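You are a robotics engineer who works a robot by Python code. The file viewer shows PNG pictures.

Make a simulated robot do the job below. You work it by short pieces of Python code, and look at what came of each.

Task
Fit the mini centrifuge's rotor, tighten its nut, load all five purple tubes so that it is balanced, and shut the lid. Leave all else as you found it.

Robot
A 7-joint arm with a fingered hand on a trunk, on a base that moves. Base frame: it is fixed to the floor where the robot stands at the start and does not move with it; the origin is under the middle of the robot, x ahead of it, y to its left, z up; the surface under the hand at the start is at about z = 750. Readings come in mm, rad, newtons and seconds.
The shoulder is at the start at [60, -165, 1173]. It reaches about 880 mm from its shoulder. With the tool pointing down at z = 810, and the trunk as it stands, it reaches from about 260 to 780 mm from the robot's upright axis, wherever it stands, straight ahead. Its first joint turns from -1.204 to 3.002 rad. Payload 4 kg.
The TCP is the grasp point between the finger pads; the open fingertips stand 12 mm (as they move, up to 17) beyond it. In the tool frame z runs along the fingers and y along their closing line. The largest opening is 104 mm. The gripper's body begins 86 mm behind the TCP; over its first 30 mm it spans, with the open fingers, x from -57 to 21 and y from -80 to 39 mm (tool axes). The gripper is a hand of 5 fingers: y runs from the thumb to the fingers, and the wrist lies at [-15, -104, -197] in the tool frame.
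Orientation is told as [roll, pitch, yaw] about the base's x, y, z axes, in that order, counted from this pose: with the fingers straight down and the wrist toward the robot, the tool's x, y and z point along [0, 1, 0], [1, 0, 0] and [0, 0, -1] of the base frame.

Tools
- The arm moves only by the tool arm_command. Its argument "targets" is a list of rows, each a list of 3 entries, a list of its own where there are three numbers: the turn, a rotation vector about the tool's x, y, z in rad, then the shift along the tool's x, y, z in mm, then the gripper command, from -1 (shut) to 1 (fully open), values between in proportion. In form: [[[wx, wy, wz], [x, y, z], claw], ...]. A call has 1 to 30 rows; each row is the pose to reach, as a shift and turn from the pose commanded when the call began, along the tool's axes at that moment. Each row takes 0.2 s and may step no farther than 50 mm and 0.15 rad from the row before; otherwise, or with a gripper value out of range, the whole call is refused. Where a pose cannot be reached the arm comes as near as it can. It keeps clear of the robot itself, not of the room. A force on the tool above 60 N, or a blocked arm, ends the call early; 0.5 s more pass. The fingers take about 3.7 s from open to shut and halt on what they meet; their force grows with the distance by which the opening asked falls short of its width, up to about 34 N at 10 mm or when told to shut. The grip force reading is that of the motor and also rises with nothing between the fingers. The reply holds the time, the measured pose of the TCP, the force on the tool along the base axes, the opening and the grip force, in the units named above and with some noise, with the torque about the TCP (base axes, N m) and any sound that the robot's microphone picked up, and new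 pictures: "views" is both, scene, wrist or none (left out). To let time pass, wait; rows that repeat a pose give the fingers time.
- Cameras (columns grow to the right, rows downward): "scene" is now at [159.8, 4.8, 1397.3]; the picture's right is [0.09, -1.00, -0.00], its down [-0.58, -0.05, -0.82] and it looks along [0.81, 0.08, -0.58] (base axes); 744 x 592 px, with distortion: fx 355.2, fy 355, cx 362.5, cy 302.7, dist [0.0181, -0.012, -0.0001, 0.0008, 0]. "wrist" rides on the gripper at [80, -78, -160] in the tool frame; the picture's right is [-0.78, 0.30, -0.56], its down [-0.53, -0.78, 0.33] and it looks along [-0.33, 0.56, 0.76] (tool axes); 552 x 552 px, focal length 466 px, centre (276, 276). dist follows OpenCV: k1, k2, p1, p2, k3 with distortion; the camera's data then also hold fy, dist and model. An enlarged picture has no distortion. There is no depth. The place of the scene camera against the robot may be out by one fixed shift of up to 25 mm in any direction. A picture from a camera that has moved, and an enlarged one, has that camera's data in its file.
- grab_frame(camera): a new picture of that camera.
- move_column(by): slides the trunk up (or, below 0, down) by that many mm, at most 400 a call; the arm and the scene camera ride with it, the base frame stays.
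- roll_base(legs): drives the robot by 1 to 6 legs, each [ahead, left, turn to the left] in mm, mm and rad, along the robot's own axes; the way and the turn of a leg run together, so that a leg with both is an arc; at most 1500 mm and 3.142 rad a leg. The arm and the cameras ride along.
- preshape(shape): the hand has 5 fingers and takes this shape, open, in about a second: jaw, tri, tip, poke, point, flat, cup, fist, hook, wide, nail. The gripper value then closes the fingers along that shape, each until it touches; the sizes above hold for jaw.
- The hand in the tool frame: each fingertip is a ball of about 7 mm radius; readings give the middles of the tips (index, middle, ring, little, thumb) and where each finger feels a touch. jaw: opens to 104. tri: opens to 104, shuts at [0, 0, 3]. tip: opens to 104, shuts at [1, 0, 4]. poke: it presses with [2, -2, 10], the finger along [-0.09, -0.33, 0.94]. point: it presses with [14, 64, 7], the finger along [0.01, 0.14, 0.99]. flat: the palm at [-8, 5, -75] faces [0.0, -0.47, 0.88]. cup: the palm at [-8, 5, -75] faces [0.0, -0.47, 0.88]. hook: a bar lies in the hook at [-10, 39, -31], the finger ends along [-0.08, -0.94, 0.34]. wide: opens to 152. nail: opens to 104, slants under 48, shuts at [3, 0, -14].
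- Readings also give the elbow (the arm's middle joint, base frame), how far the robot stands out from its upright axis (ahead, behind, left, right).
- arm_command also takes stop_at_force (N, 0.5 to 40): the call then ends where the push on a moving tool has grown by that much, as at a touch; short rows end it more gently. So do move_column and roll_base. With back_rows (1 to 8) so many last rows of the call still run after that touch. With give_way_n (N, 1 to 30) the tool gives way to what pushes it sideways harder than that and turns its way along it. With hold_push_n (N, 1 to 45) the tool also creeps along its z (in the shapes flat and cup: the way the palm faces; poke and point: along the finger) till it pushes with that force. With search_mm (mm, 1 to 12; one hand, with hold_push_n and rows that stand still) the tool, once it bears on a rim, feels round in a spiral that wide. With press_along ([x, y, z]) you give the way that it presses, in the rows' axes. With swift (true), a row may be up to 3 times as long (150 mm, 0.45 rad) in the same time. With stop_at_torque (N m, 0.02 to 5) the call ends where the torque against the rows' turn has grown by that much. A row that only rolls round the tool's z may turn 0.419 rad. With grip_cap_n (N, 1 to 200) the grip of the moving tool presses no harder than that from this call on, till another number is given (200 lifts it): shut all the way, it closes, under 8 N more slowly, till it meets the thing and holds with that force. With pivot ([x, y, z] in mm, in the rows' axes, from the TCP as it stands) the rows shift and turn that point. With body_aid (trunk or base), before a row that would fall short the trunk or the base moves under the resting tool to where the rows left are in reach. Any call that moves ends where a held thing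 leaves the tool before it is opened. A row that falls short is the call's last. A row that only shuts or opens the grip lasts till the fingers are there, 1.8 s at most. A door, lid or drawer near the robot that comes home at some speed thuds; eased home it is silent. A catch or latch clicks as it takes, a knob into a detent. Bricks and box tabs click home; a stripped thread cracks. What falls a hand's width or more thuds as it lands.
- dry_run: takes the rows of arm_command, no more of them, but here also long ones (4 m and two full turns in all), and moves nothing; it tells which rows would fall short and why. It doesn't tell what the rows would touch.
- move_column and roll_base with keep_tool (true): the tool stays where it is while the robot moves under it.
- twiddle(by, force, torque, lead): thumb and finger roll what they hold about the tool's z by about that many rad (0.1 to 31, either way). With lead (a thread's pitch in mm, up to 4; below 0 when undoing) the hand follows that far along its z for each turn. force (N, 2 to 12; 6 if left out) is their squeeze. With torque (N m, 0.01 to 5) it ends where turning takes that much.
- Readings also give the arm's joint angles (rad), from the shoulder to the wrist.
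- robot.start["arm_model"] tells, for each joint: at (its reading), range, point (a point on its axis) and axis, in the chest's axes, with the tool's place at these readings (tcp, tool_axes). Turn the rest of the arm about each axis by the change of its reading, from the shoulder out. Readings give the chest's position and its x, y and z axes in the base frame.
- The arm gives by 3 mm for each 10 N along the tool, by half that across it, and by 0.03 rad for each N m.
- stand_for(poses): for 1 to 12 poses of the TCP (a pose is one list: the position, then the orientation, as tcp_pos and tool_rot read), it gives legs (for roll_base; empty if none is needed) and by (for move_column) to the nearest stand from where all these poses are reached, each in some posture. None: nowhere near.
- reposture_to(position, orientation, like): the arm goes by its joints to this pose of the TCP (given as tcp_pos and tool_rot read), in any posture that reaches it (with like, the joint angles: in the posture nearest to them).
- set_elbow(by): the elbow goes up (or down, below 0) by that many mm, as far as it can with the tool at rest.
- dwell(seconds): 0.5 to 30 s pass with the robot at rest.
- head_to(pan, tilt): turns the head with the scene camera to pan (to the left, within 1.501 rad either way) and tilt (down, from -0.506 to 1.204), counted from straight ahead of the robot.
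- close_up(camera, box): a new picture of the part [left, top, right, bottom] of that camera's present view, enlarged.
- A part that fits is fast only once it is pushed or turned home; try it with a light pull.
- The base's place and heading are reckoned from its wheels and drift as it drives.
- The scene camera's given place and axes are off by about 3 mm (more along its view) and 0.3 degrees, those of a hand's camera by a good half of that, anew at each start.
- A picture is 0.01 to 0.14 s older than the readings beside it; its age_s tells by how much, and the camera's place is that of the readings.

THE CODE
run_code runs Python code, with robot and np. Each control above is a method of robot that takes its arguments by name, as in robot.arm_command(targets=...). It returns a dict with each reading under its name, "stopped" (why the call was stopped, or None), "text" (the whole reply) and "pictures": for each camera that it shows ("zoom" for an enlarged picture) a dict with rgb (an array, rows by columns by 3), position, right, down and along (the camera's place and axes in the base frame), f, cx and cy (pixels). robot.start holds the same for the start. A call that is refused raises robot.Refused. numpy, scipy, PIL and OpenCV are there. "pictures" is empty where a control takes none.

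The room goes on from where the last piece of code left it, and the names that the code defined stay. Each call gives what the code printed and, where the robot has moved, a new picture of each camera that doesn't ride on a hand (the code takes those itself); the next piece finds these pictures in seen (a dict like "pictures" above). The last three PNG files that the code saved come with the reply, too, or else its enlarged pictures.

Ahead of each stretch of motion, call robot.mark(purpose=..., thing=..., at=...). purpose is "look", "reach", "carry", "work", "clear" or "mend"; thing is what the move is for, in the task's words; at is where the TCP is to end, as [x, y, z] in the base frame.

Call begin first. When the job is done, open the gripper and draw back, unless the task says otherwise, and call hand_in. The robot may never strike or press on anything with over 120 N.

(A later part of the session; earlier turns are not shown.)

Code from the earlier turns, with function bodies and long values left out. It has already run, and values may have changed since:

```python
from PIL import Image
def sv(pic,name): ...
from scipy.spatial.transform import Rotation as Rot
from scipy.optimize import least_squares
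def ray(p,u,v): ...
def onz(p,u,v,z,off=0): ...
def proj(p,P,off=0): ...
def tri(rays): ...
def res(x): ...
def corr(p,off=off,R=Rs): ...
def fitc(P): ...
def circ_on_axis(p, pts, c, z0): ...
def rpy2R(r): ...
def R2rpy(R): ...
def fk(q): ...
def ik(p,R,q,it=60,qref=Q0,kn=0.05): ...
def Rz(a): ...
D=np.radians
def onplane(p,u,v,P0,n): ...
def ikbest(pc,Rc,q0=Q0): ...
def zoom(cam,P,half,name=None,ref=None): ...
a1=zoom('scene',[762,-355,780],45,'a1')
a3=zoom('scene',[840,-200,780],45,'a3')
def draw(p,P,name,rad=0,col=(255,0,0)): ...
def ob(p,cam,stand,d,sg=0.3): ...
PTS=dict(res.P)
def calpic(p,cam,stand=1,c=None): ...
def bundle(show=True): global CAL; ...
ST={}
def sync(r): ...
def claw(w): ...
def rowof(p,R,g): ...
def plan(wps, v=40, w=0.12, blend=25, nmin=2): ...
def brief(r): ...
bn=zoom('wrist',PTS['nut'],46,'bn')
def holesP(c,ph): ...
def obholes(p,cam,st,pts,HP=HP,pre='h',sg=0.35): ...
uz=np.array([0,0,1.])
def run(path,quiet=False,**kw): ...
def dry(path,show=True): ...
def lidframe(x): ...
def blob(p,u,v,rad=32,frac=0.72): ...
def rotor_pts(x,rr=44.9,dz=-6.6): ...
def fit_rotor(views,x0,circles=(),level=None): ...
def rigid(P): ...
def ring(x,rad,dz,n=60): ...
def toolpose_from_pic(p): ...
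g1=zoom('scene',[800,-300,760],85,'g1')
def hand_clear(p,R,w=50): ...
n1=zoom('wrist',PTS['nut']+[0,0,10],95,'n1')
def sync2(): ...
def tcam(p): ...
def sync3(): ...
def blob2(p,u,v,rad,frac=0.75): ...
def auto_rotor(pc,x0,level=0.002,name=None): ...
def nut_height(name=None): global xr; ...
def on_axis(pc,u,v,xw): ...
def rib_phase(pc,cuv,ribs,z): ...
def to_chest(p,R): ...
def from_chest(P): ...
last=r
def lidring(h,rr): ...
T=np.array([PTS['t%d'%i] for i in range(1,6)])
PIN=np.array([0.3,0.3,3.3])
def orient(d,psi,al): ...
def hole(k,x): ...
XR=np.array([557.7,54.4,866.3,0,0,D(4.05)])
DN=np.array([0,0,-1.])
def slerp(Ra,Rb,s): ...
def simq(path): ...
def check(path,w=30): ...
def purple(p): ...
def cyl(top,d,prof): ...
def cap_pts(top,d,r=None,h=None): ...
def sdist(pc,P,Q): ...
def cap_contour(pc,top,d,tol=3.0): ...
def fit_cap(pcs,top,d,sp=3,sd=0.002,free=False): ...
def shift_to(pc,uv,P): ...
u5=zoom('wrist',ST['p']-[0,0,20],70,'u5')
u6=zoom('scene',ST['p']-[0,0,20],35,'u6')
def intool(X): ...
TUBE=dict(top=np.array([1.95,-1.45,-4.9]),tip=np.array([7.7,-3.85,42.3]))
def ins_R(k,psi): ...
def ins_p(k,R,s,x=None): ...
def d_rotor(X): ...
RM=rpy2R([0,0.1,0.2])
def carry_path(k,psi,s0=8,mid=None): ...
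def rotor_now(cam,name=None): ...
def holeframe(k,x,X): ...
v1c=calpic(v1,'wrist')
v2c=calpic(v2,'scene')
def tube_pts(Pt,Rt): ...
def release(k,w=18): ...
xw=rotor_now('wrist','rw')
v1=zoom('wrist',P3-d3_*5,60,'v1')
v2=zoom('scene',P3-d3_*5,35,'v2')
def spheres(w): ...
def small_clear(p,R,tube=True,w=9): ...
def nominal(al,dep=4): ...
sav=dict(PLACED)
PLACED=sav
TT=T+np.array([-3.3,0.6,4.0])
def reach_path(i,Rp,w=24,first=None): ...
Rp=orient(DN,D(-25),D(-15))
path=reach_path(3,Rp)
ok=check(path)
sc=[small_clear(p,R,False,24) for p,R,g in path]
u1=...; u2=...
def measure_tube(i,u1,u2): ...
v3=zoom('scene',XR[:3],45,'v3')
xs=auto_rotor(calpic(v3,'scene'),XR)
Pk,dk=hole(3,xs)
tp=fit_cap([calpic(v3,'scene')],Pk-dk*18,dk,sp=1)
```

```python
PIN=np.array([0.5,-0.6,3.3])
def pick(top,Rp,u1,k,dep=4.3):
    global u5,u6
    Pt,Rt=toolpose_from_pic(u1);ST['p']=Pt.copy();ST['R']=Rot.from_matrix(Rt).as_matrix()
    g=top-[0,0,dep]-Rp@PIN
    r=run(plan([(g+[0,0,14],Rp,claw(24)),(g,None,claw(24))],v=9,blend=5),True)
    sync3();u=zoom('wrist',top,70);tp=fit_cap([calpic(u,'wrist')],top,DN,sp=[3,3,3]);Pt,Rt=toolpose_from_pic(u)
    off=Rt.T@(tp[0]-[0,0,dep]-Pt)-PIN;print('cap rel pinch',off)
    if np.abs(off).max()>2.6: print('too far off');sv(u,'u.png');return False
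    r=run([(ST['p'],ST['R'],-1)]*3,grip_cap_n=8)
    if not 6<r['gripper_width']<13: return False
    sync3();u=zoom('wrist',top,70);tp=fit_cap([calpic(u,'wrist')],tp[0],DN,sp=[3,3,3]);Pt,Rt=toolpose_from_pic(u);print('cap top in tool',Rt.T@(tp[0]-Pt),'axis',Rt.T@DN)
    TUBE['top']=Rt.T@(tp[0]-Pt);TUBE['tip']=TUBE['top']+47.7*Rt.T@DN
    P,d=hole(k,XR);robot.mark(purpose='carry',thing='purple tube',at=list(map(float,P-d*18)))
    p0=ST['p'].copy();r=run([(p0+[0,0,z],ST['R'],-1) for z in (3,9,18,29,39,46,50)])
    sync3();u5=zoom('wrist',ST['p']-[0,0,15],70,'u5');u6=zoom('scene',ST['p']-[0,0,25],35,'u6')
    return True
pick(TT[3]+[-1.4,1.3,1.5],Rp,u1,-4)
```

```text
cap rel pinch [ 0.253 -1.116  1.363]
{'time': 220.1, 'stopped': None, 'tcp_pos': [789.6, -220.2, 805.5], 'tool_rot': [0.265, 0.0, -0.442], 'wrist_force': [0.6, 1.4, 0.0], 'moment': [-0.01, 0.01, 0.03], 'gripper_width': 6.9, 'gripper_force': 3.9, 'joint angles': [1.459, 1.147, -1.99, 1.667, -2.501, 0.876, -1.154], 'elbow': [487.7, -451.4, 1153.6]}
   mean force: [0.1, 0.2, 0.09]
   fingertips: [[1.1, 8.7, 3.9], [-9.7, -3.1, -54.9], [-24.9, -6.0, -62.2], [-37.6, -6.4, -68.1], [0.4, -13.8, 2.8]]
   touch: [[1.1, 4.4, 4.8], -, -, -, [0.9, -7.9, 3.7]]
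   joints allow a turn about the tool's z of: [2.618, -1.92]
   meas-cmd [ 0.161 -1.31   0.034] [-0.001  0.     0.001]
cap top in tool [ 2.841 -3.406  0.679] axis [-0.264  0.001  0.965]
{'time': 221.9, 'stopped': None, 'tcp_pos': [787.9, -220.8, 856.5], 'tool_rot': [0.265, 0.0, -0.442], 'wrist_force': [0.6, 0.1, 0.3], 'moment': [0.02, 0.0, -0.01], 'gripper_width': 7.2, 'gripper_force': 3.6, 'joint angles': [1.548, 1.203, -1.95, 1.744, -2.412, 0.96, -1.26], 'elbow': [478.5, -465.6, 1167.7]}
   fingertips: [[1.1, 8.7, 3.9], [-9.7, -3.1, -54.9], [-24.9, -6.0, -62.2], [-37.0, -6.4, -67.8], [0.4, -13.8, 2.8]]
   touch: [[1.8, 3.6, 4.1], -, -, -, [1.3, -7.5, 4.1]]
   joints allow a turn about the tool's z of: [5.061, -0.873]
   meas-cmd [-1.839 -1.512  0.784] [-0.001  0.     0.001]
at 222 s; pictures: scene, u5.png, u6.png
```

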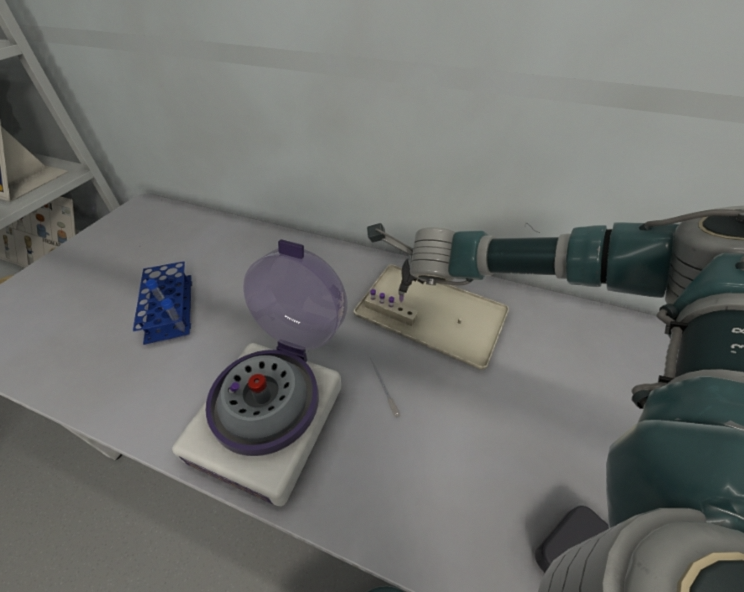

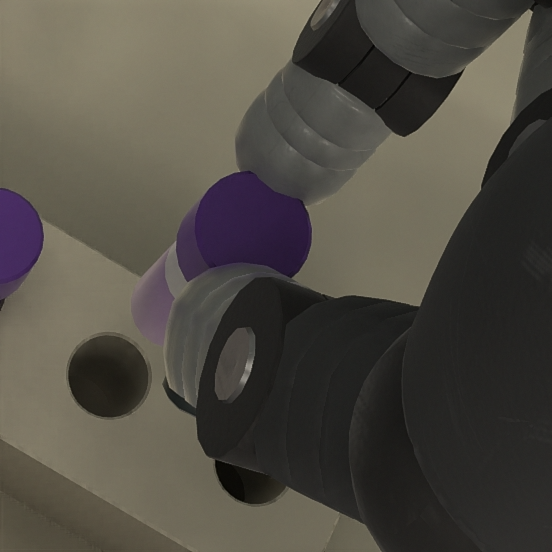

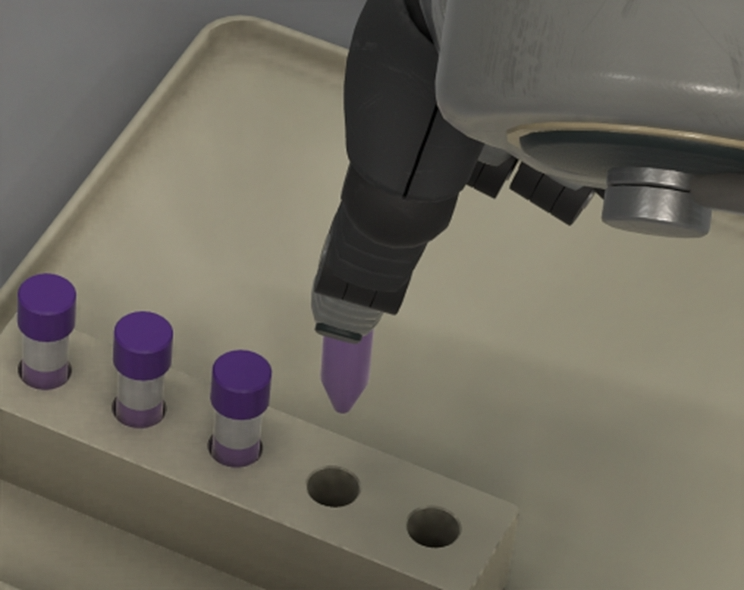

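```python
LT=47.7
def fit_tube(u5,u6,body5,tip6,ref5,ref6,touch,name='u5d'):
    u5c=calpic(u5,'wrist');u6c=calpic(u6,'scene');Pt,Rt=toolpose_from_pic(u5)
    X,e=tri([ray(u5c,*ref5),ray(u6c,*ref6)]);print('ref',X,e)
    u6c=shift_to(u6c,ref6,onplane(u5c,*ref5,X,u5c['along']))
    top0=Pt+Rt@TUBE['top'];d0=Rt@(TUBE['tip']-TUBE['top']);d0/=np.linalg.norm(d0)
    Q=cap_contour(u5c,top0,d0);B=np.array(body5,float)
    x=np.zeros(5)
    for c in (1,.4,.15):
        def f(x):
            top=top0+x[:3];d=d0+[x[3],x[4],0];d/=np.linalg.norm(d)
            e=sdist(u5c,cap_pts(top,d),Q);e=np.where(e<0,e/np.sqrt(1+(e/c)**2),e)
            r=list(e/0.08*np.sqrt(12/len(e)))
            if len(B): r+=list(sdist(u5c,cyl(top,d,((9,4.95),(LT-10,4.95),(LT,1.8))),B)/0.15)
            r+=list((proj(u6c,top+d*LT)[0]-tip6)/4.6/[0.4,0.6])
            tt=Rt.T@(top-Pt);dd=Rt.T@d;cpt=tt+dd*(touch[2]-tt[2])/dd[2]
            r+=list((cpt[:2]-touch[:2])/0.5)+[x[3]/0.08,x[4]/0.08]
            return r
        s=least_squares(f,x,x_scale=[1,1,1,.05,.05]);x=s.x
    top=top0+x[:3];d=d0+[x[3],x[4],0];d/=np.linalg.norm(d)
    TUBE['top']=Rt.T@(top-Pt);TUBE['tip']=Rt.T@(top+d*LT-Pt);print(TUBE,'world axis',d,'res',s.fun[-6-len(B):].round(1))
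    draw(u5c,tube_pts(Pt,Rt),name);draw(u6c,tube_pts(Pt,Rt),'u6d')
fit_tube(u5,u6,[(131,306),(135,326),(146,340),(160,347),(135,289),(148,270),(163,253)],(342.5,405),(108.5,375.5),(333.5,486),np.array([1.2,-2.0,4.1]))
path,Ri=carry_path(-4,D(-12));ok=check(path) and dry(path+[(ins_p(-4,Ri,-33),Ri,-1)]);sc=[small_clear(p,R) for p,R,g in path];print(sc)
print([(s,small_clear(ins_p(-4,Ri,s),Ri,False),small_clear(ins_p(-4,Ri,s),Ri,False,18)) for s in (7,0,-10,-20,-24,-28,-32,-35)])
```

```text
ref [ 790.792 -218.112  778.527] [0.7, 0.7]
shift [-0.154  1.346 -0.394]
{'top': array([ 1.526, -2.219,  3.38 ]), 'tip': array([-10.48 ,   0.259,  49.478])} world axis [ 0.051 -0.012 -0.999] res [-0.7 -0.   0.5  0.5 -0.8  0.8  1.6 -1.8 -0.8  0.3 -0.4  0.6 -0.1]
18 clear [69, 85, 111, 127, 138, 144, 138, 102, 69, 41, 25, 32, 37, 40, 53, 67, 69, 68]
margins [0.46, 0.46, 0.46, 0.48, 0.42, 0.32, 0.23, 0.16, 0.11, 0.08, 0.09, 0.13, 0.22, 0.25, 0.18, 0.12, 0.13, 0.15] end [ 1.61  0.34 -1.8   1.76 -1.83  1.86 -1.14] [ 565. -192. 1185.]
dry: every row is in reach
dry: every row is in reach
[191.6, 202.0, 217.2, 220.4, 211.9, 196.6, 168.8, 137.1, 107.6, 81.1, 61.0, 58.3, 52.3, 39.6, 27.4, 24.0, 14.2, 6.2]
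[(7, 13.3, 13.2), (0, 8.6, 9.0), (-10, 5.7, 7.0), (-20, 9.2, 10.7), (-24, 10.8, 12.7), (-28, 10.6, 9.4), (-32, 6.7, 5.5), (-35, 3.8, 2.6)]
at 222 s; pictures: scene, u5d.png, u6d.png
```

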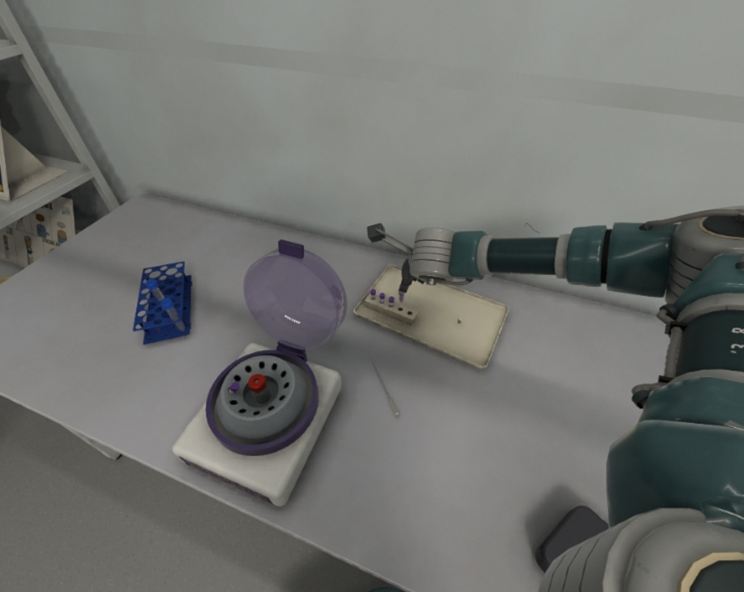

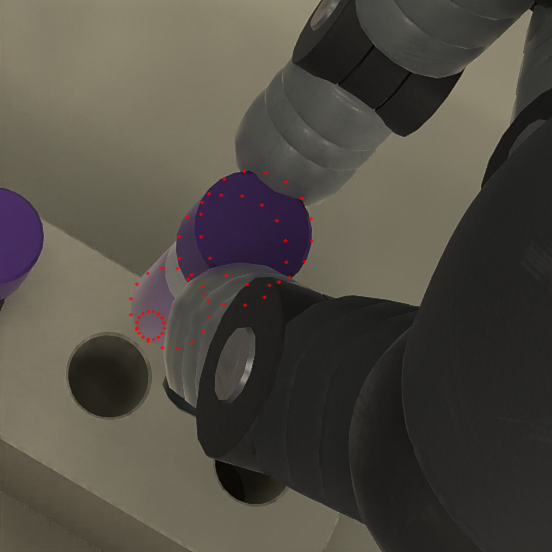

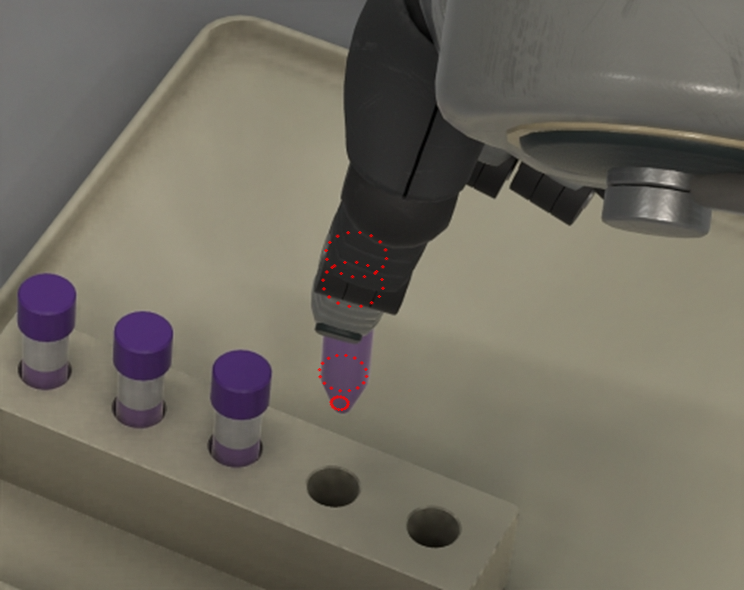

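```python
def capbox():
    z=robot.close_up(camera='wrist',box=[195,305,295,405])['pictures']['zoom'];m=purple(z);yy,xx=np.nonzero(m);return z,np.array([xx.mean(),yy.mean(),m.sum()])
za,ca=capbox();r=robot.dwell(seconds=3);last=r;zb,cb=capbox();print(ca,cb,r['gripper_force'],r['gripper_width'],[l for l in r['text'].split('\n') if 'touch' in l or 'fingertips' in l])
Image.fromarray(np.concatenate([za['rgb'],zb['rgb']],1).astype(np.uint8)).save('cmp.png')
```

```text
[  284.614   313.97  20695.   ] [  277.064   308.171 21028.   ] 4.0 6.3 ['fingertips: [[1.3, 8.8, 5.5], [-9.7, -3.1, -54.9], [-24.9, -6.0, -62.2], [-37.0, -6.4, -67.8], [1.2, -14.1, 2.5]]', 'touch: [[2.1, 4.6, 5.1], -, -, -, [1.3, -8.6, 3.7]]']
at 225 s; pictures: scene, cmp.png
```

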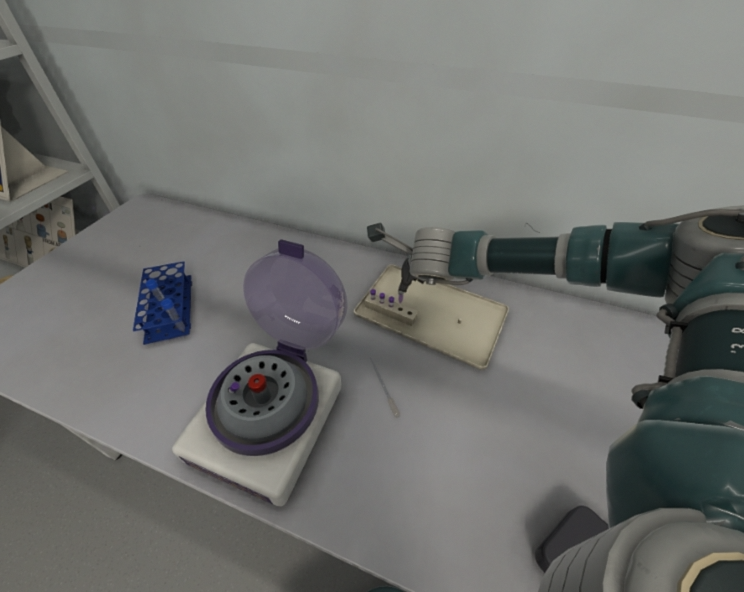

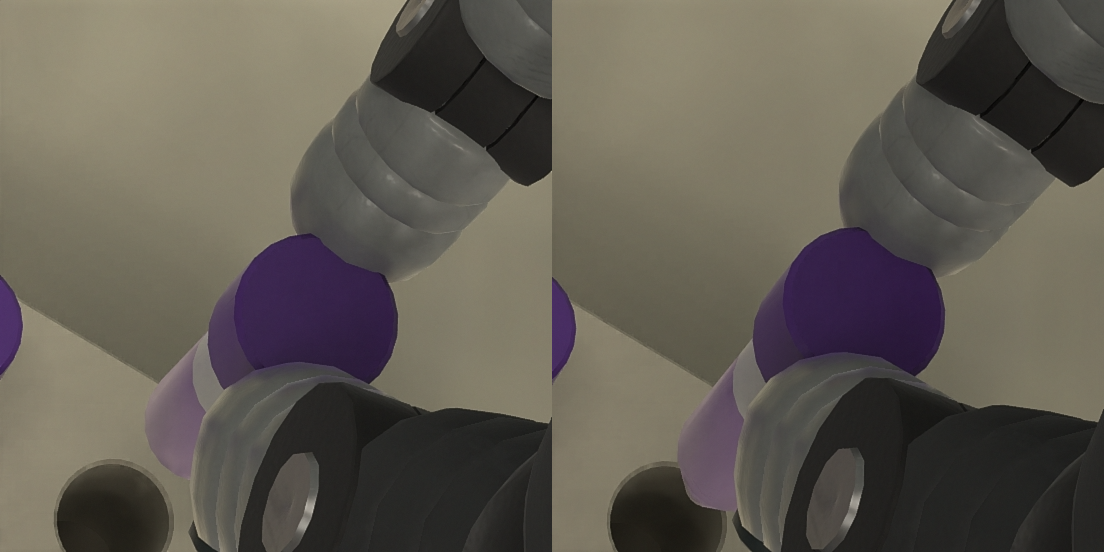

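```python
sync3();u5=zoom('wrist',ST['p']-[0,0,15],70,'u5');u6=zoom('scene',ST['p']-[0,0,25],35,'u6')
```

```text
at 225 s; pictures: u5.png, u6.png
```

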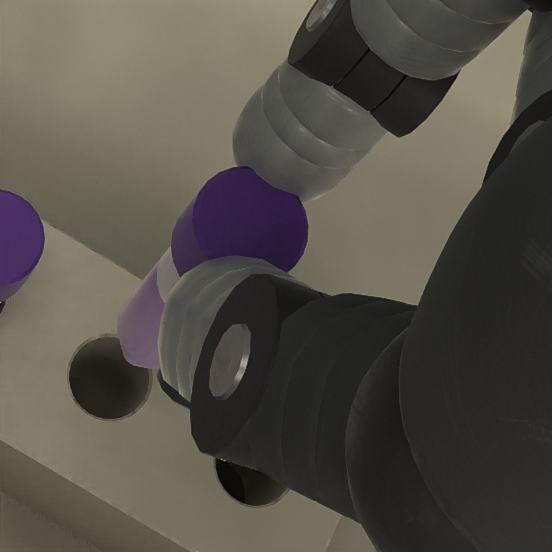

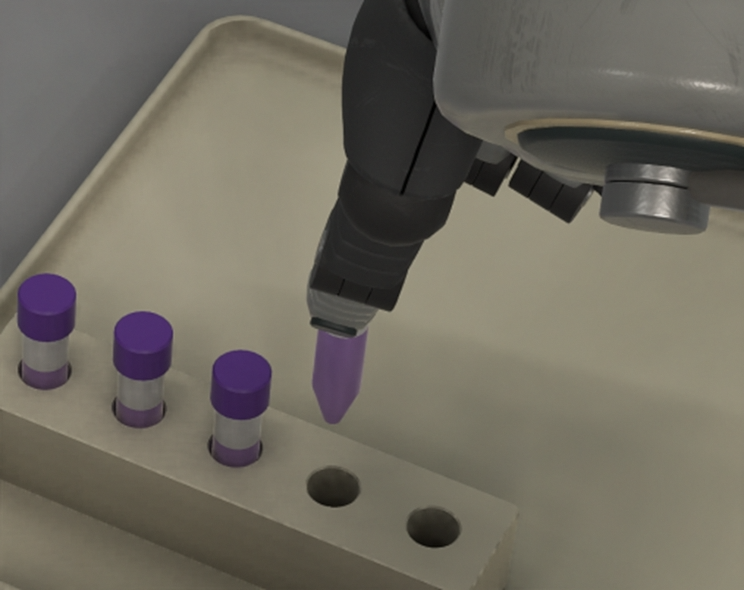

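```python
fit_tube(u5,u6,[(117,327),(121,348),(131,364),(152,368),(122,308),(140,284),(156,264)],(332.5,415),(110,377),(333.5,486),np.array([1.8,-2.0,4.1]))
Pt,Rt=toolpose_from_pic(u5);RH=onz(calpic(u5,'wrist'),110,377,778.5)
print('tip-hole',Pt+Rt@TUBE['tip']-RH,'top-hole',Pt+Rt@TUBE['top']-RH)
```

```text
ref [ 790.543 -218.058  778.929] [0.7, 0.7]
shift [-0.151  1.302 -0.383]
{'top': array([ 2.404, -2.047,  2.799]), 'tip': array([-9.74 , -3.898, 48.892])} world axis [-0.032  0.024 -0.999] res [ 0.6  0.1 -0.4  0.3  0.   0.   0.1 -1.2 -0.6  0.5 -0.2 -1.   0.5]
tip-hole [-3.453  3.243 27.545] top-hole [-1.947  2.081 75.211]
at 225 s; pictures: u5d.png, u6d.png
```

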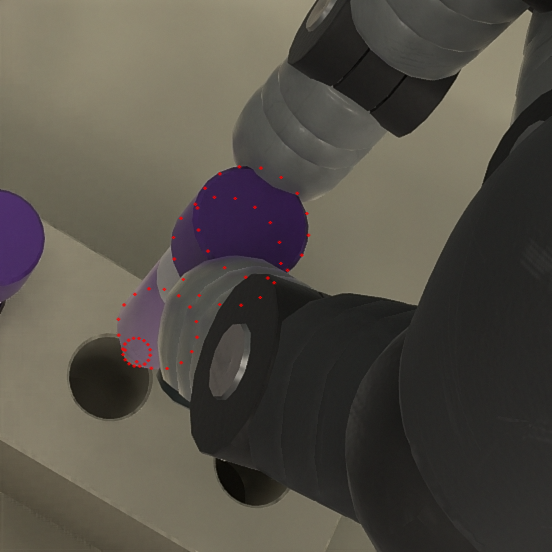

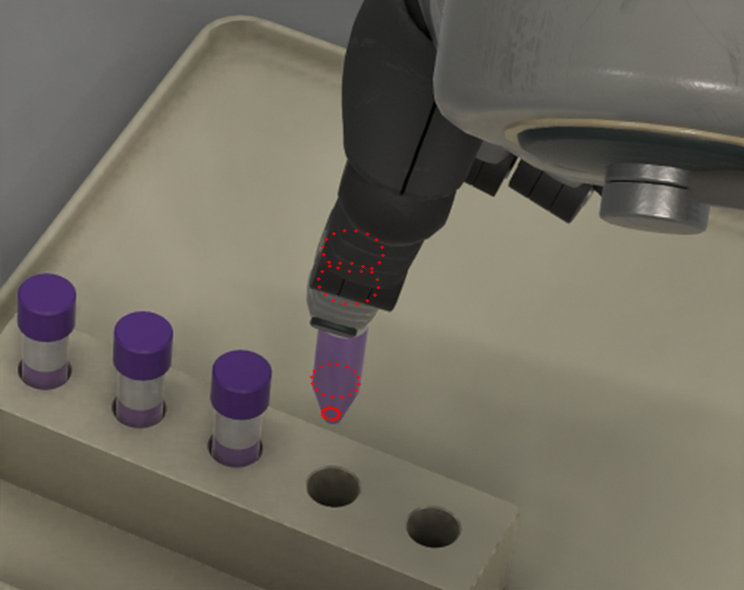

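```python
robot.mark(purpose='mend',thing='purple tube',at=[790,-219,801])
p0=ST['p'].copy();sh=np.array([2.0,-2.2,0])
r=run([(p0+sh*min(1,z/15)-[0,0,z],ST['R'],-1) for z in (3,9,16,22,27,30,32)])
sync3();u5=zoom('wrist',ST['p']-[0,0,15],70,'u5');u6=zoom('scene',ST['p']-[0,0,25],35,'u6')
```

```text
{'time': 226.7, 'stopped': None, 'tcp_pos': [790.1, -223.0, 823.8], 'tool_rot': [0.266, -0.002, -0.443], 'wrist_force': [-0.4, 0.4, 0.1], 'moment': [0.04, -0.01, 0.01], 'gripper_width': 6.2, 'gripper_force': 4.1, 'joint angles': [1.48, 1.171, -1.957, 1.689, -2.464, 0.904, -1.21], 'elbow': [483.1, -458.9, 1154.9]}
   fingertips: [[1.1, 8.9, 3.9], [-9.7, -3.1, -54.9], [-24.9, -6.0, -62.2], [-37.0, -6.4, -67.8], [-1.5, -13.9, 3.0]]
   touch: [[2.1, 3.9, 4.8], -, -, -, [1.2, -8.1, 4.4]]
   joints allow a turn about the tool's z of: [2.618, -1.745]
   meas-cmd [-0.469 -0.89  -0.289] [-0.001 -0.002  0.001]
at 227 s; pictures: scene, u5.png, u6.png
```

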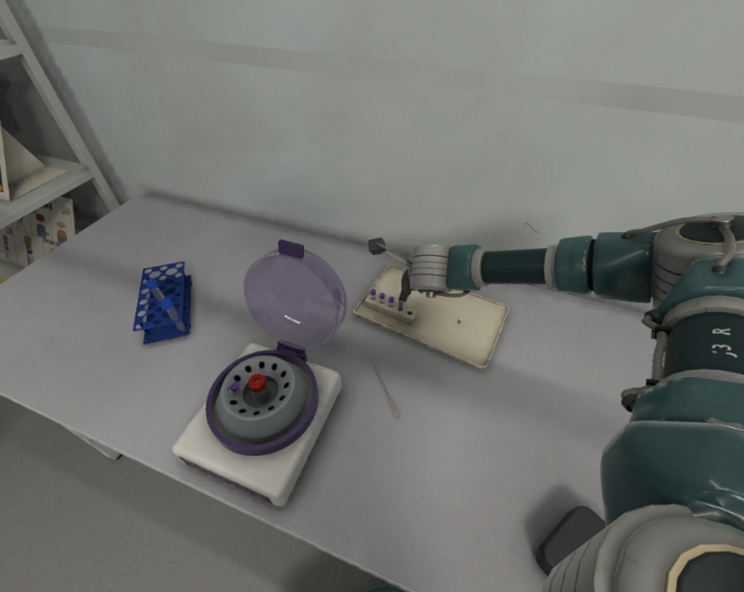

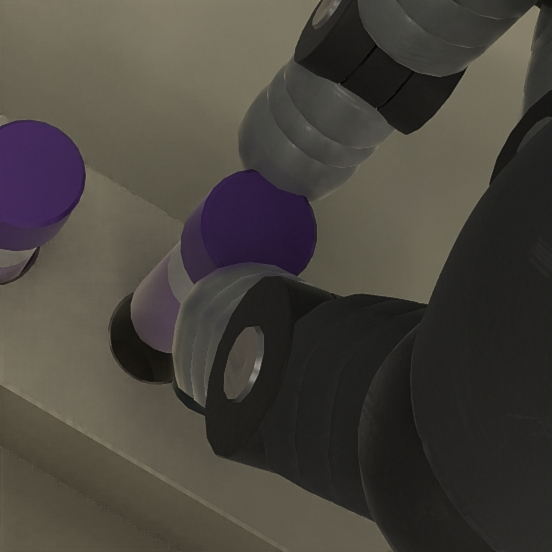

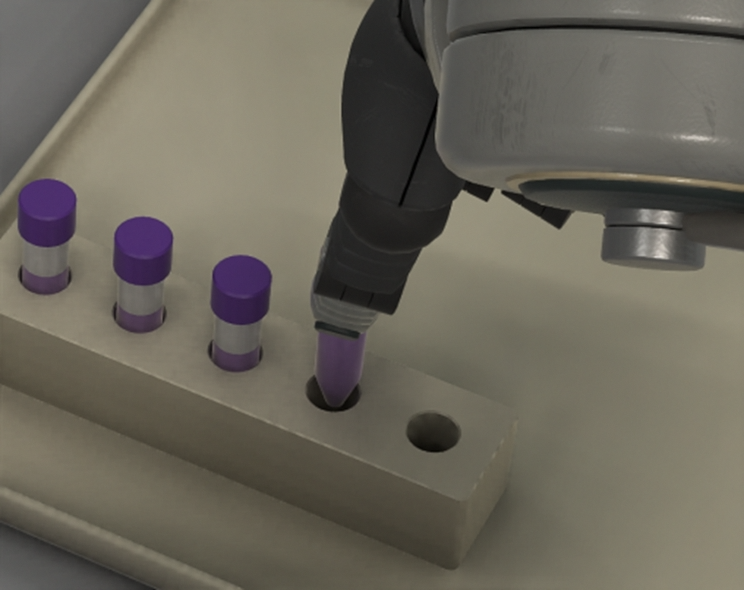

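```python
p0=ST['p'].copy();sh=np.array([-0.5,0.9,0]);R=ST['R']
path=[(p0+sh*min(1,z/6)-[0,0,z],R,-1) for z in (3,7,11,15,17.5)]
pe=p0+sh+[-0.8,0.8,-23.7]
path+=[(path[-1][0],R,claw(20)),((path[-1][0]+pe)/2,R,claw(20)),(pe,R,claw(20))]
r=run(path,True)
r=run([(ST['p'],ST['R'],-1)]*3,grip_cap_n=8)
sync3();u=zoom('wrist',ST['p'],70,'u3');Pt,Rt=toolpose_from_pic(u)
tp=fit_cap([calpic(u,'wrist')],Pt+Rt@[2,-1,-2.5],DN,sp=[3,3,3]);print('cap top in tool',Rt.T@(tp[0]-Pt),'axis',Rt.T@DN)
TUBE['top']=Rt.T@(tp[0]-Pt);TUBE['tip']=TUBE['top']+47.7*Rt.T@DN
```

```text
{'time': 231.3, 'stopped': None, 'tcp_pos': [789.9, -221.7, 799.9], 'tool_rot': [0.266, -0.002, -0.443], 'wrist_force': [-0.8, -0.6, 0.6], 'moment': [-0.01, -0.01, 0.02], 'gripper_width': 4.1, 'gripper_force': 7.2, 'joint angles': [1.424, 1.145, -1.96, 1.655, -2.512, 0.871, -1.157], 'elbow': [489.0, -454.6, 1147.5]}
   mean force: [-0.02, 0.26, 0.17]
   fingertips: [[0.5, 10.5, 4.7], [-7.5, -3.4, -54.8], [-23.9, -8.6, -62.8], [-36.1, -8.4, -68.3], [0.6, -11.7, 3.7]]
   touch: [[1.8, 6.9, 4.8], -, -, -, [2.2, -4.4, 3.7]]
   joints allow a turn about the tool's z of: [2.443, -2.094]
   meas-cmd [ 0.318 -0.756 -0.97 ] [ 0.001 -0.001  0.001]
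cap top in tool [ 4.867 -0.062 -2.703] axis [-0.263  0.     0.965]
at 231 s; pictures: scene, u3.png
```

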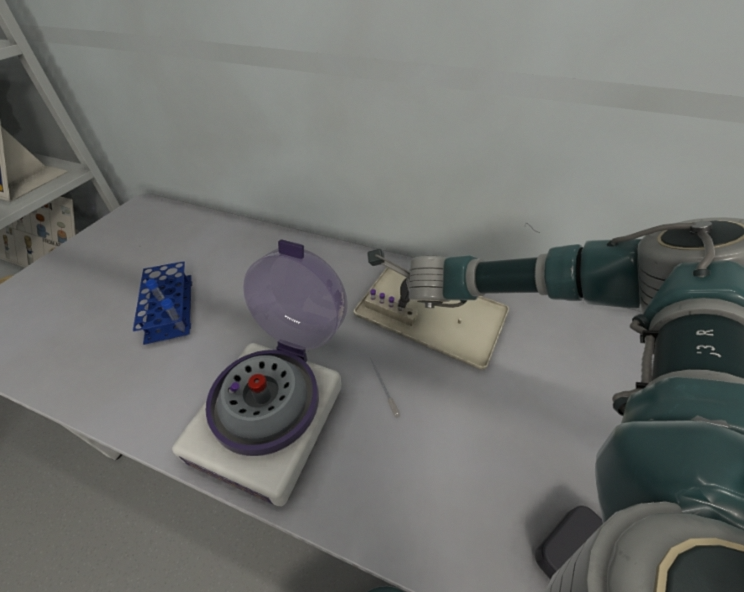

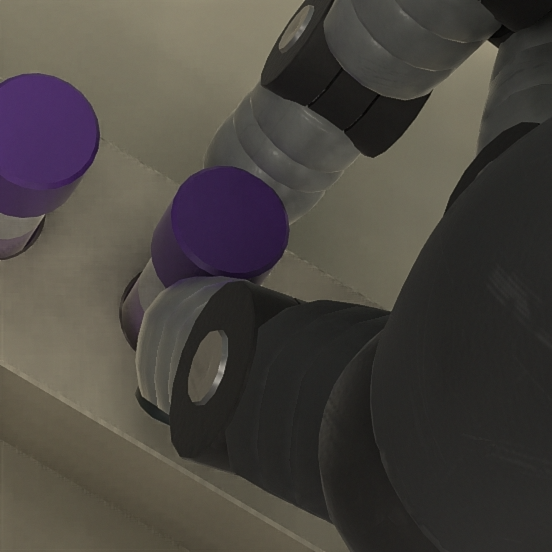

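```python
def lift(k):
    global u5,u6
    P,d=hole(k,XR);robot.mark(purpose='carry',thing='purple tube',at=list(map(float,P-d*18)))
    p0=ST['p'].copy();r=run([(p0+[0,0,z],ST['R'],-1) for z in (3,9,18,29,40,48,53)])
    sync3();u5=zoom('wrist',ST['p']-[0,0,15],70,'u5');u6=zoom('scene',ST['p']-[0,0,25],35,'u6')
lift(-4)
```

```text
{'time': 233.1, 'stopped': None, 'tcp_pos': [789.8, -221.9, 855.0], 'tool_rot': [0.265, 0.0, -0.446], 'wrist_force': [0.3, 0.2, -0.8], 'moment': [-0.01, 0.02, -0.01], 'gripper_width': 5.1, 'gripper_force': 8.1, 'joint angles': [1.552, 1.199, -1.962, 1.737, -2.414, 0.951, -1.255], 'elbow': [482.9, -463.2, 1171.2]}
   fingertips: [[1.1, 10.7, 4.0], [-8.2, -2.8, -58.9], [-25.4, -5.2, -64.6], [-36.5, -6.6, -70.0], [0.6, -11.7, 3.7]]
   touch: [[1.8, 7.2, 4.1], -, -, -, [1.5, -4.8, 3.8]]
   joints allow a turn about the tool's z of: [5.061, -0.873]
   meas-cmd [-0.46  -0.72   0.812] [-0.001  0.001 -0.002]
at 233 s; pictures: scene, u5.png, u6.png
```

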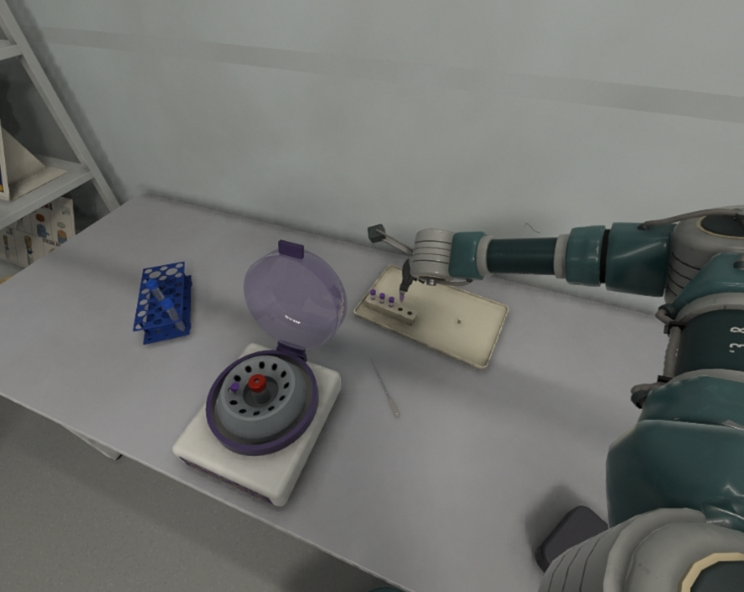

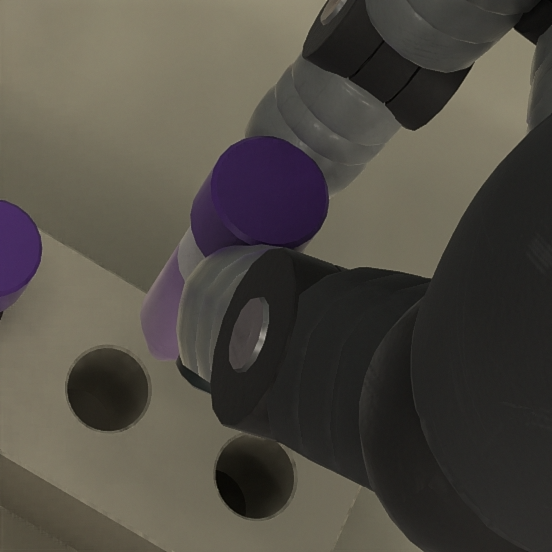

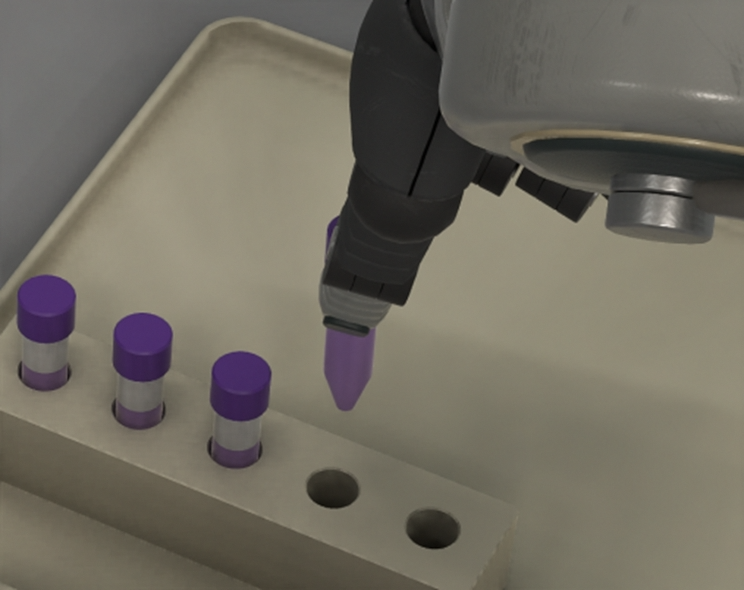

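```python
fit_tube(u5,u6,[(140,318),(144,340),(153,356),(172,360),(145,298),(162,270),(177,247)],(345.5,403),(108.5,388),(333,488.5),np.array([2.3,0.6,4.0]))
path,Ri=carry_path(-4,D(-12));ok=check(path) and dry(path+[(ins_p(-4,Ri,-33),Ri,-1)]);sc=[small_clear(p,R) for p,R,g in path];print(sc)
print([(s,small_clear(ins_p(-4,Ri,s),Ri,False),small_clear(ins_p(-4,Ri,s),Ri,False,18)) for s in (7,0,-10,-20,-24,-28,-32,-35)])
def look_ins(k,s=20):
    global xw,v1,v2,Pt,Rt,v1c,v2c
    sync3();P,d=hole(k,XR);xw=rotor_now('wrist','rw')
    v1=zoom('wrist',P-d*s,80);v2=zoom('scene',P-d*s,35);Pt,Rt=toolpose_from_pic(v1);v1c=calpic(v1,'wrist');v2c=calpic(v2,'scene')
    print('model tip/top (out,tang,s)',holeframe(k,xw,Pt+Rt@TUBE['tip']),holeframe(k,xw,Pt+Rt@TUBE['top']))
    draw(v1c,np.r_[tube_pts(Pt,Rt),rotor_pts(xw)[0]],'v1');sv(v2,'v2.png')
if ok and min(sc)>4:
    r=run(path);look_ins(-4)
```

```text
ref [ 789.915 -218.248  779.364] [0.3, 0.3]
shift [-0.06   0.543 -0.157]
{'top': array([ 4.376,  0.592, -1.672]), 'tip': array([-9.587, -2.996, 43.798])} world axis [-0.082  0.004 -0.997] res [ 0.6  0.8 -1.1  0.5 -0.1  0.1 -0.3 -1.4 -0.3  0.7 -0.9 -1.   0.1]
18 clear [69, 85, 110, 126, 137, 144, 142, 108, 76, 48, 26, 31, 37, 42, 55, 71, 77, 69]
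margins [0.46, 0.46, 0.46, 0.47, 0.43, 0.33, 0.24, 0.17, 0.12, 0.08, 0.08, 0.1, 0.16, 0.26, 0.17, 0.1, 0.11, 0.13] end [ 1.6   0.34 -1.83  1.87 -1.95  1.88 -1.07] [ 566. -193. 1183.]
dry: every row is in reach
dry: every row is in reach
[192.5, 202.2, 216.9, 220.6, 212.9, 199.1, 173.8, 143.1, 114.6, 89.1, 68.7, 62.3, 58.5, 44.2, 29.4, 23.8, 14.0, 6.2]
[(7, 11.2, 11.5), (0, 7.5, 8.1), (-10, 7.3, 8.2), (-20, 10.9, 11.7), (-24, 8.9, 7.8), (-28, 4.9, 3.9), (-32, 1.0, -0.0), (-35, -2.0, -3.0)]
{'time': 237.5, 'stopped': None, 'tcp_pos': [549.0, 36.0, 904.1], 'tool_rot': [-0.294, 0.064, -0.249], 'wrist_force': [-0.9, 0.5, 0.6], 'moment': [0.01, 0.0, 0.01], 'gripper_width': 5.2, 'gripper_force': 8.1, 'joint angles': [1.503, 0.361, -1.726, 1.887, -2.037, 1.967, -1.1], 'elbow': [564.9, -199.0, 1156.1]}
   fingertips: [[1.1, 10.7, 4.0], [-8.2, -2.8, -58.9], [-25.4, -5.2, -64.6], [-36.5, -6.6, -70.0], [0.3, -10.7, 2.5]]
   touch: [[2.0, 6.6, 3.8], -, -, -, [2.2, -4.8, 3.7]]
   joints allow a turn about the tool's z of: [4.538, -1.571]
   meas-cmd [-0.944 -2.546 -0.948] [ 0.002 -0.002  0.005]
rotor n=6 [556.77  54.37 865.79] tilt [0.001 0.   ] phase 2.51 rms 0.16
model tip/top (out,tang,s) [-0.61  0.57  6.85] [-0.43  0.49 54.56]
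at 237 s; pictures: scene, rw.png, v1.png, v2.png
```

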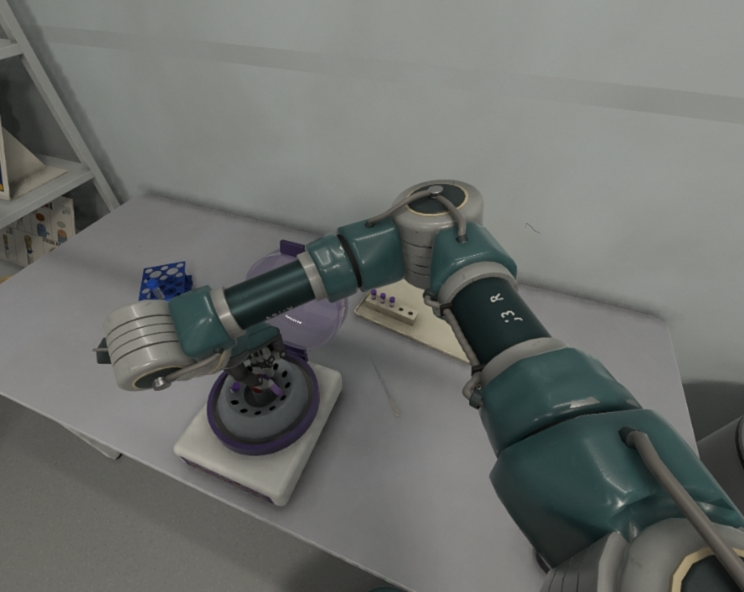

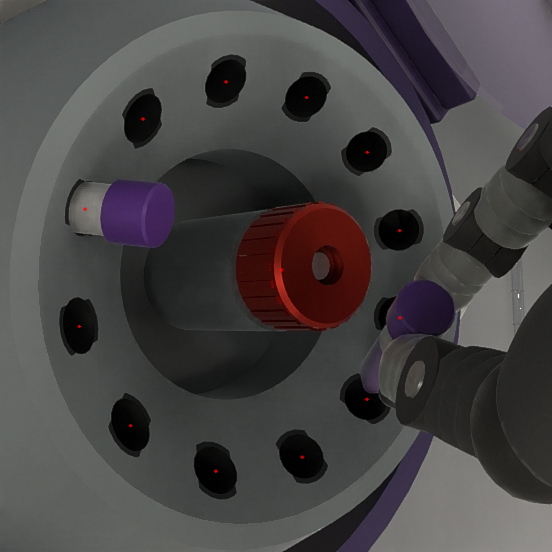

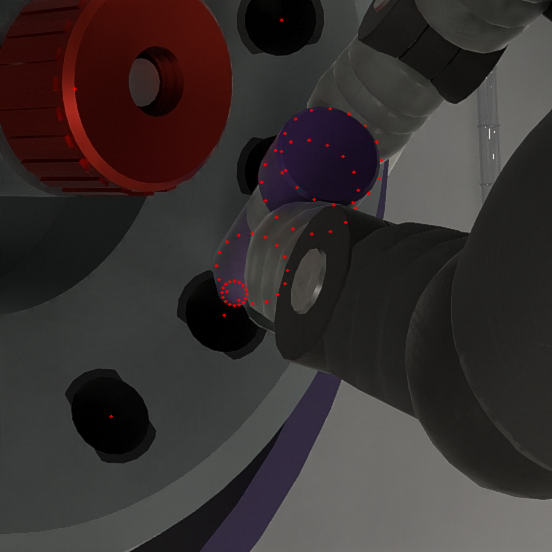

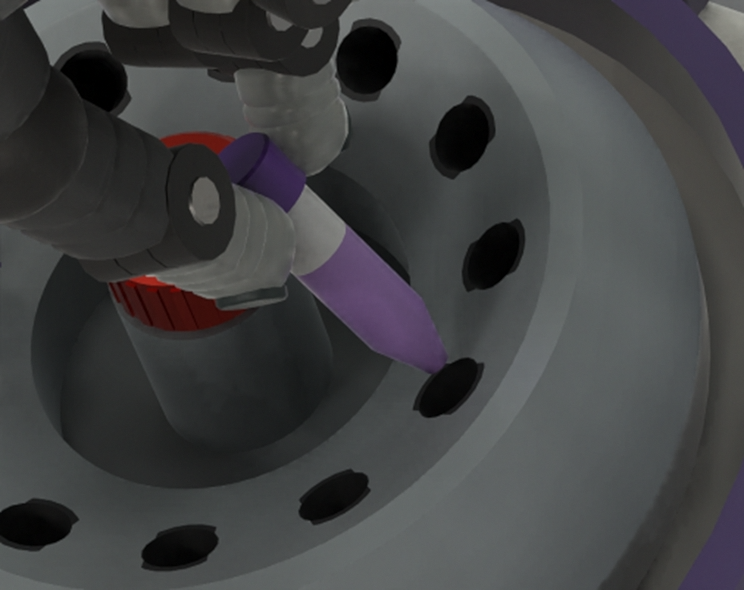

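```python
def stereo_update(k,hole_uv,tip_uv=None,top_uv=None,upd=True):
    q=shift_to(v2c,hole_uv,hole(k,xw)[0])
    for n,uv in (('tip',tip_uv),('top',top_uv)):
        if uv is None: continue
        Xm=Pt+Rt@TUBE[n];dw=Xm-v1c['position'];dw/=np.linalg.norm(dw)
        X,e=tri([(v1c['position'],dw),ray(q,*uv)]);print(n,'pred uv',proj(q,Xm)[0].round(1),'stereo',holeframe(k,xw,X),e,'angle',np.degrees(np.arccos(dw@ray(q,*uv)[1])).round(0),'tool',Rt.T@(X-Pt))
        if upd: TUBE[n]=Rt.T@(X-Pt)
    print('len',np.linalg.norm(TUBE['tip']-TUBE['top']))
stereo_update(-4,(449,387),(439,366),(243,159))
Pk,dk=hole(3,xw);z=zoom('wrist',Pk-dk*10,50,'t3z');tp=fit_cap([calpic(z,'wrist')],Pk-dk*18,dk,sp=1);print('first tube',holeframe(3,xw,tp[0]))
z=zoom('wrist',xw[:3]+[0,0,4],50);Image.fromarray(np.clip(255*(z['rgb']/255)**0.6*1.4,0,255).astype(np.uint8)).resize((1000,1000)).save('nutb.png')
```

```text
shift [-1.895 -1.071 -1.249]
tip pred uv [421.  356.8] stereo [-0.63  1.82  3.33] [0.3, 0.3] angle 55.0 tool [-10.907  -2.049  47.171]
top pred uv [221.2 161.3] stereo [-0.36  2.64 51.71] [0.4, 0.4] angle 58.0 tool [2.96  2.448 1.031]
len 48.388300491583855
first tube [ 3.21  0.4  18.32]
at 237 s; pictures: t3z.png, nutb.png
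```

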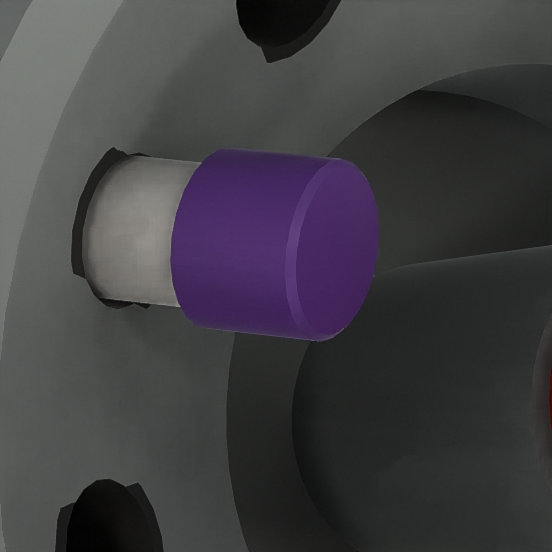

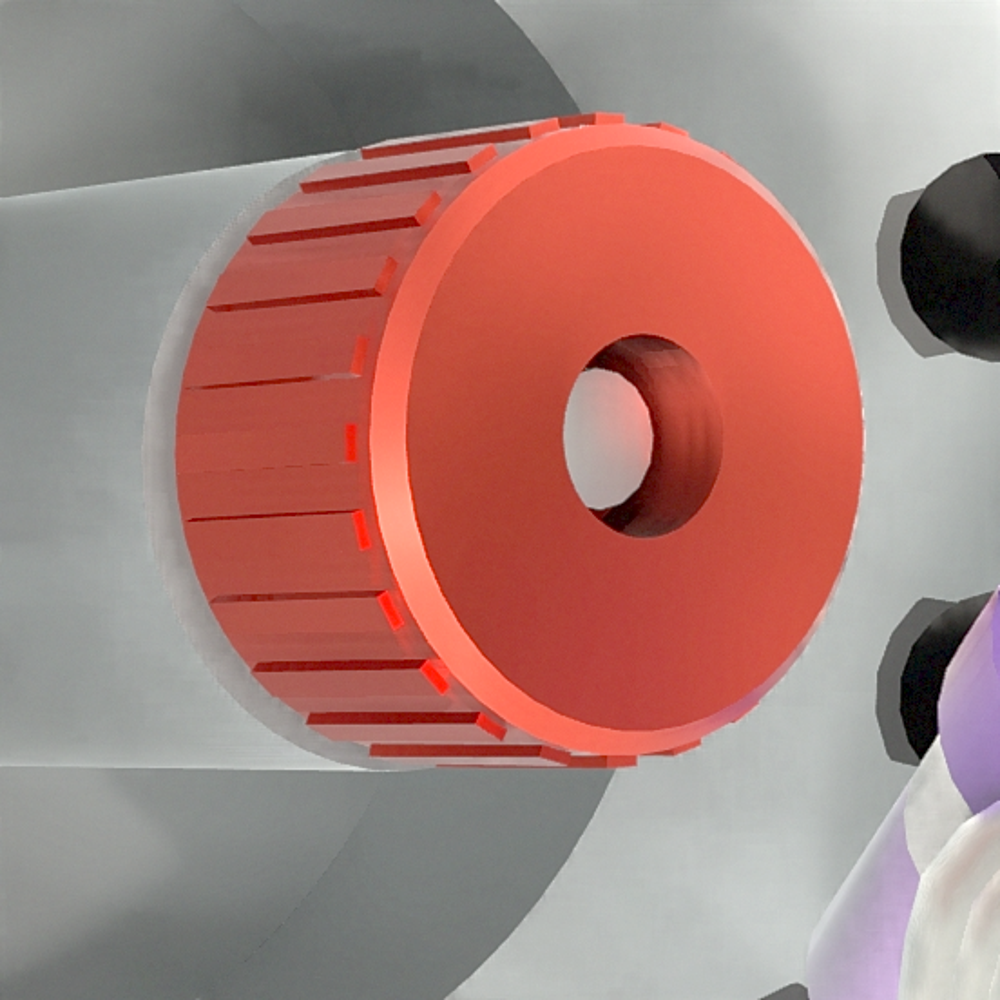

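```python
zc=calpic(z,'wrist');k_=552/1000
Nt=onz(zc,642.5*k_,436*k_,882.5);print('nut top',Nt)
def ringfit(pc,pts,Cn,free=False,r=None):
    def f(x):
        rr=x[1] if r is None else r
        c=Cn[:2]+(x[2:4] if free else 0)
        return [np.linalg.norm(onz(pc,u,v,Cn[2]-x[0])[:2]-c)-rr for u,v in pts]+list(x[2:4]*0.01)
    s=least_squares(f,[10,14,0,0]);return s.x.round(2),np.abs(s.fun).max().round(2)
def side_h(pc,pts,Cn,rr):
    out=[]
    for u,v in pts:
        o,d=ray(pc,u,v);oc=o[:2]-Cn[:2];a=d[:2]@d[:2];b=2*oc@d[:2];c=oc@oc-rr*rr;t_=(-b-np.sqrt(b*b-4*a*c))/2/a;out.append(round(Cn[2]-(o+t_*d)[2],2))
    return out
print('top flat',ringfit(zc,np.array([(406,440),(440,285),(540,170),(630,145),(460,630),(560,715),(640,731)])*k_,Nt))
print('chamfer',ringfit(zc,np.array([(370,440),(405,280),(510,158),(620,123),(425,635),(530,732),(620,753)])*k_,Nt))
print('rib bottom',ringfit(zc,np.array([(177,440),(186,388),(207,307),(247,236),(300,185),(188,520),(211,600),(252,671),(307,724),(370,757),(361,150)])*k_,Nt))
print('hub edge',ringfit(zc,np.array([(142,460),(155,355),(200,265),(270,190),(155,570),(205,665),(280,735),(350,765)])*k_,Nt),ringfit(zc,np.array([(142,460),(155,355),(200,265),(270,190),(155,570),(205,665),(280,735),(350,765)])*k_,Nt,True,14))
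Image.fromarray(np.clip(255*(n1['rgb'][170:400,110:340]/255)**0.6*1.4,0,255).astype(np.uint8)).resize((920,920),Image.BICUBIC).save('n1b.png')
Image.fromarray(np.clip(255*(bn['rgb'][120:500,40:420]/255)**0.6*1.4,0,255).astype(np.uint8)).resize((950,950),Image.BICUBIC).save('bnb.png')
g1c=shift_to(calpic(g1,'scene'),(188,150),PTS['nut']);a3c=calpic(a3,'scene');a1c=calpic(a1,'scene');a1c['position']=shift_to(a3c,(378.5,155),PTS['nut'])['position']
Hb=onz(a1c,368,268.5,798.2);print('peg base',tri([ray(g1c,482.5,358.5),(Hb,uz)]),Hb)
```

```text
nut top [557.017  54.33  882.5  ]
top flat (array([-0.21, 12.45,  0.  ,  0.  ]), np.float64(0.11))
chamfer (array([ 0.83, 13.39,  0.  ,  0.  ]), np.float64(0.1))
rib bottom (array([13.6 , 14.01,  0.  ,  0.  ]), np.float64(0.14))
hub edge (array([16.48, 14.02,  0.  ,  0.  ]), np.float64(0.27)) (array([ 18.7 , 187.17,   0.26,  -1.39]), np.float64(0.1))
shift [-0.083  0.008 -0.092]
shift [ 0.003  0.177 -0.03 ]
peg base (array([ 764.258, -354.923,  754.371]), [0.3, 0.3]) [ 764.401 -354.637  798.2  ]
at 237 s; pictures: n1b.png, bnb.png
```

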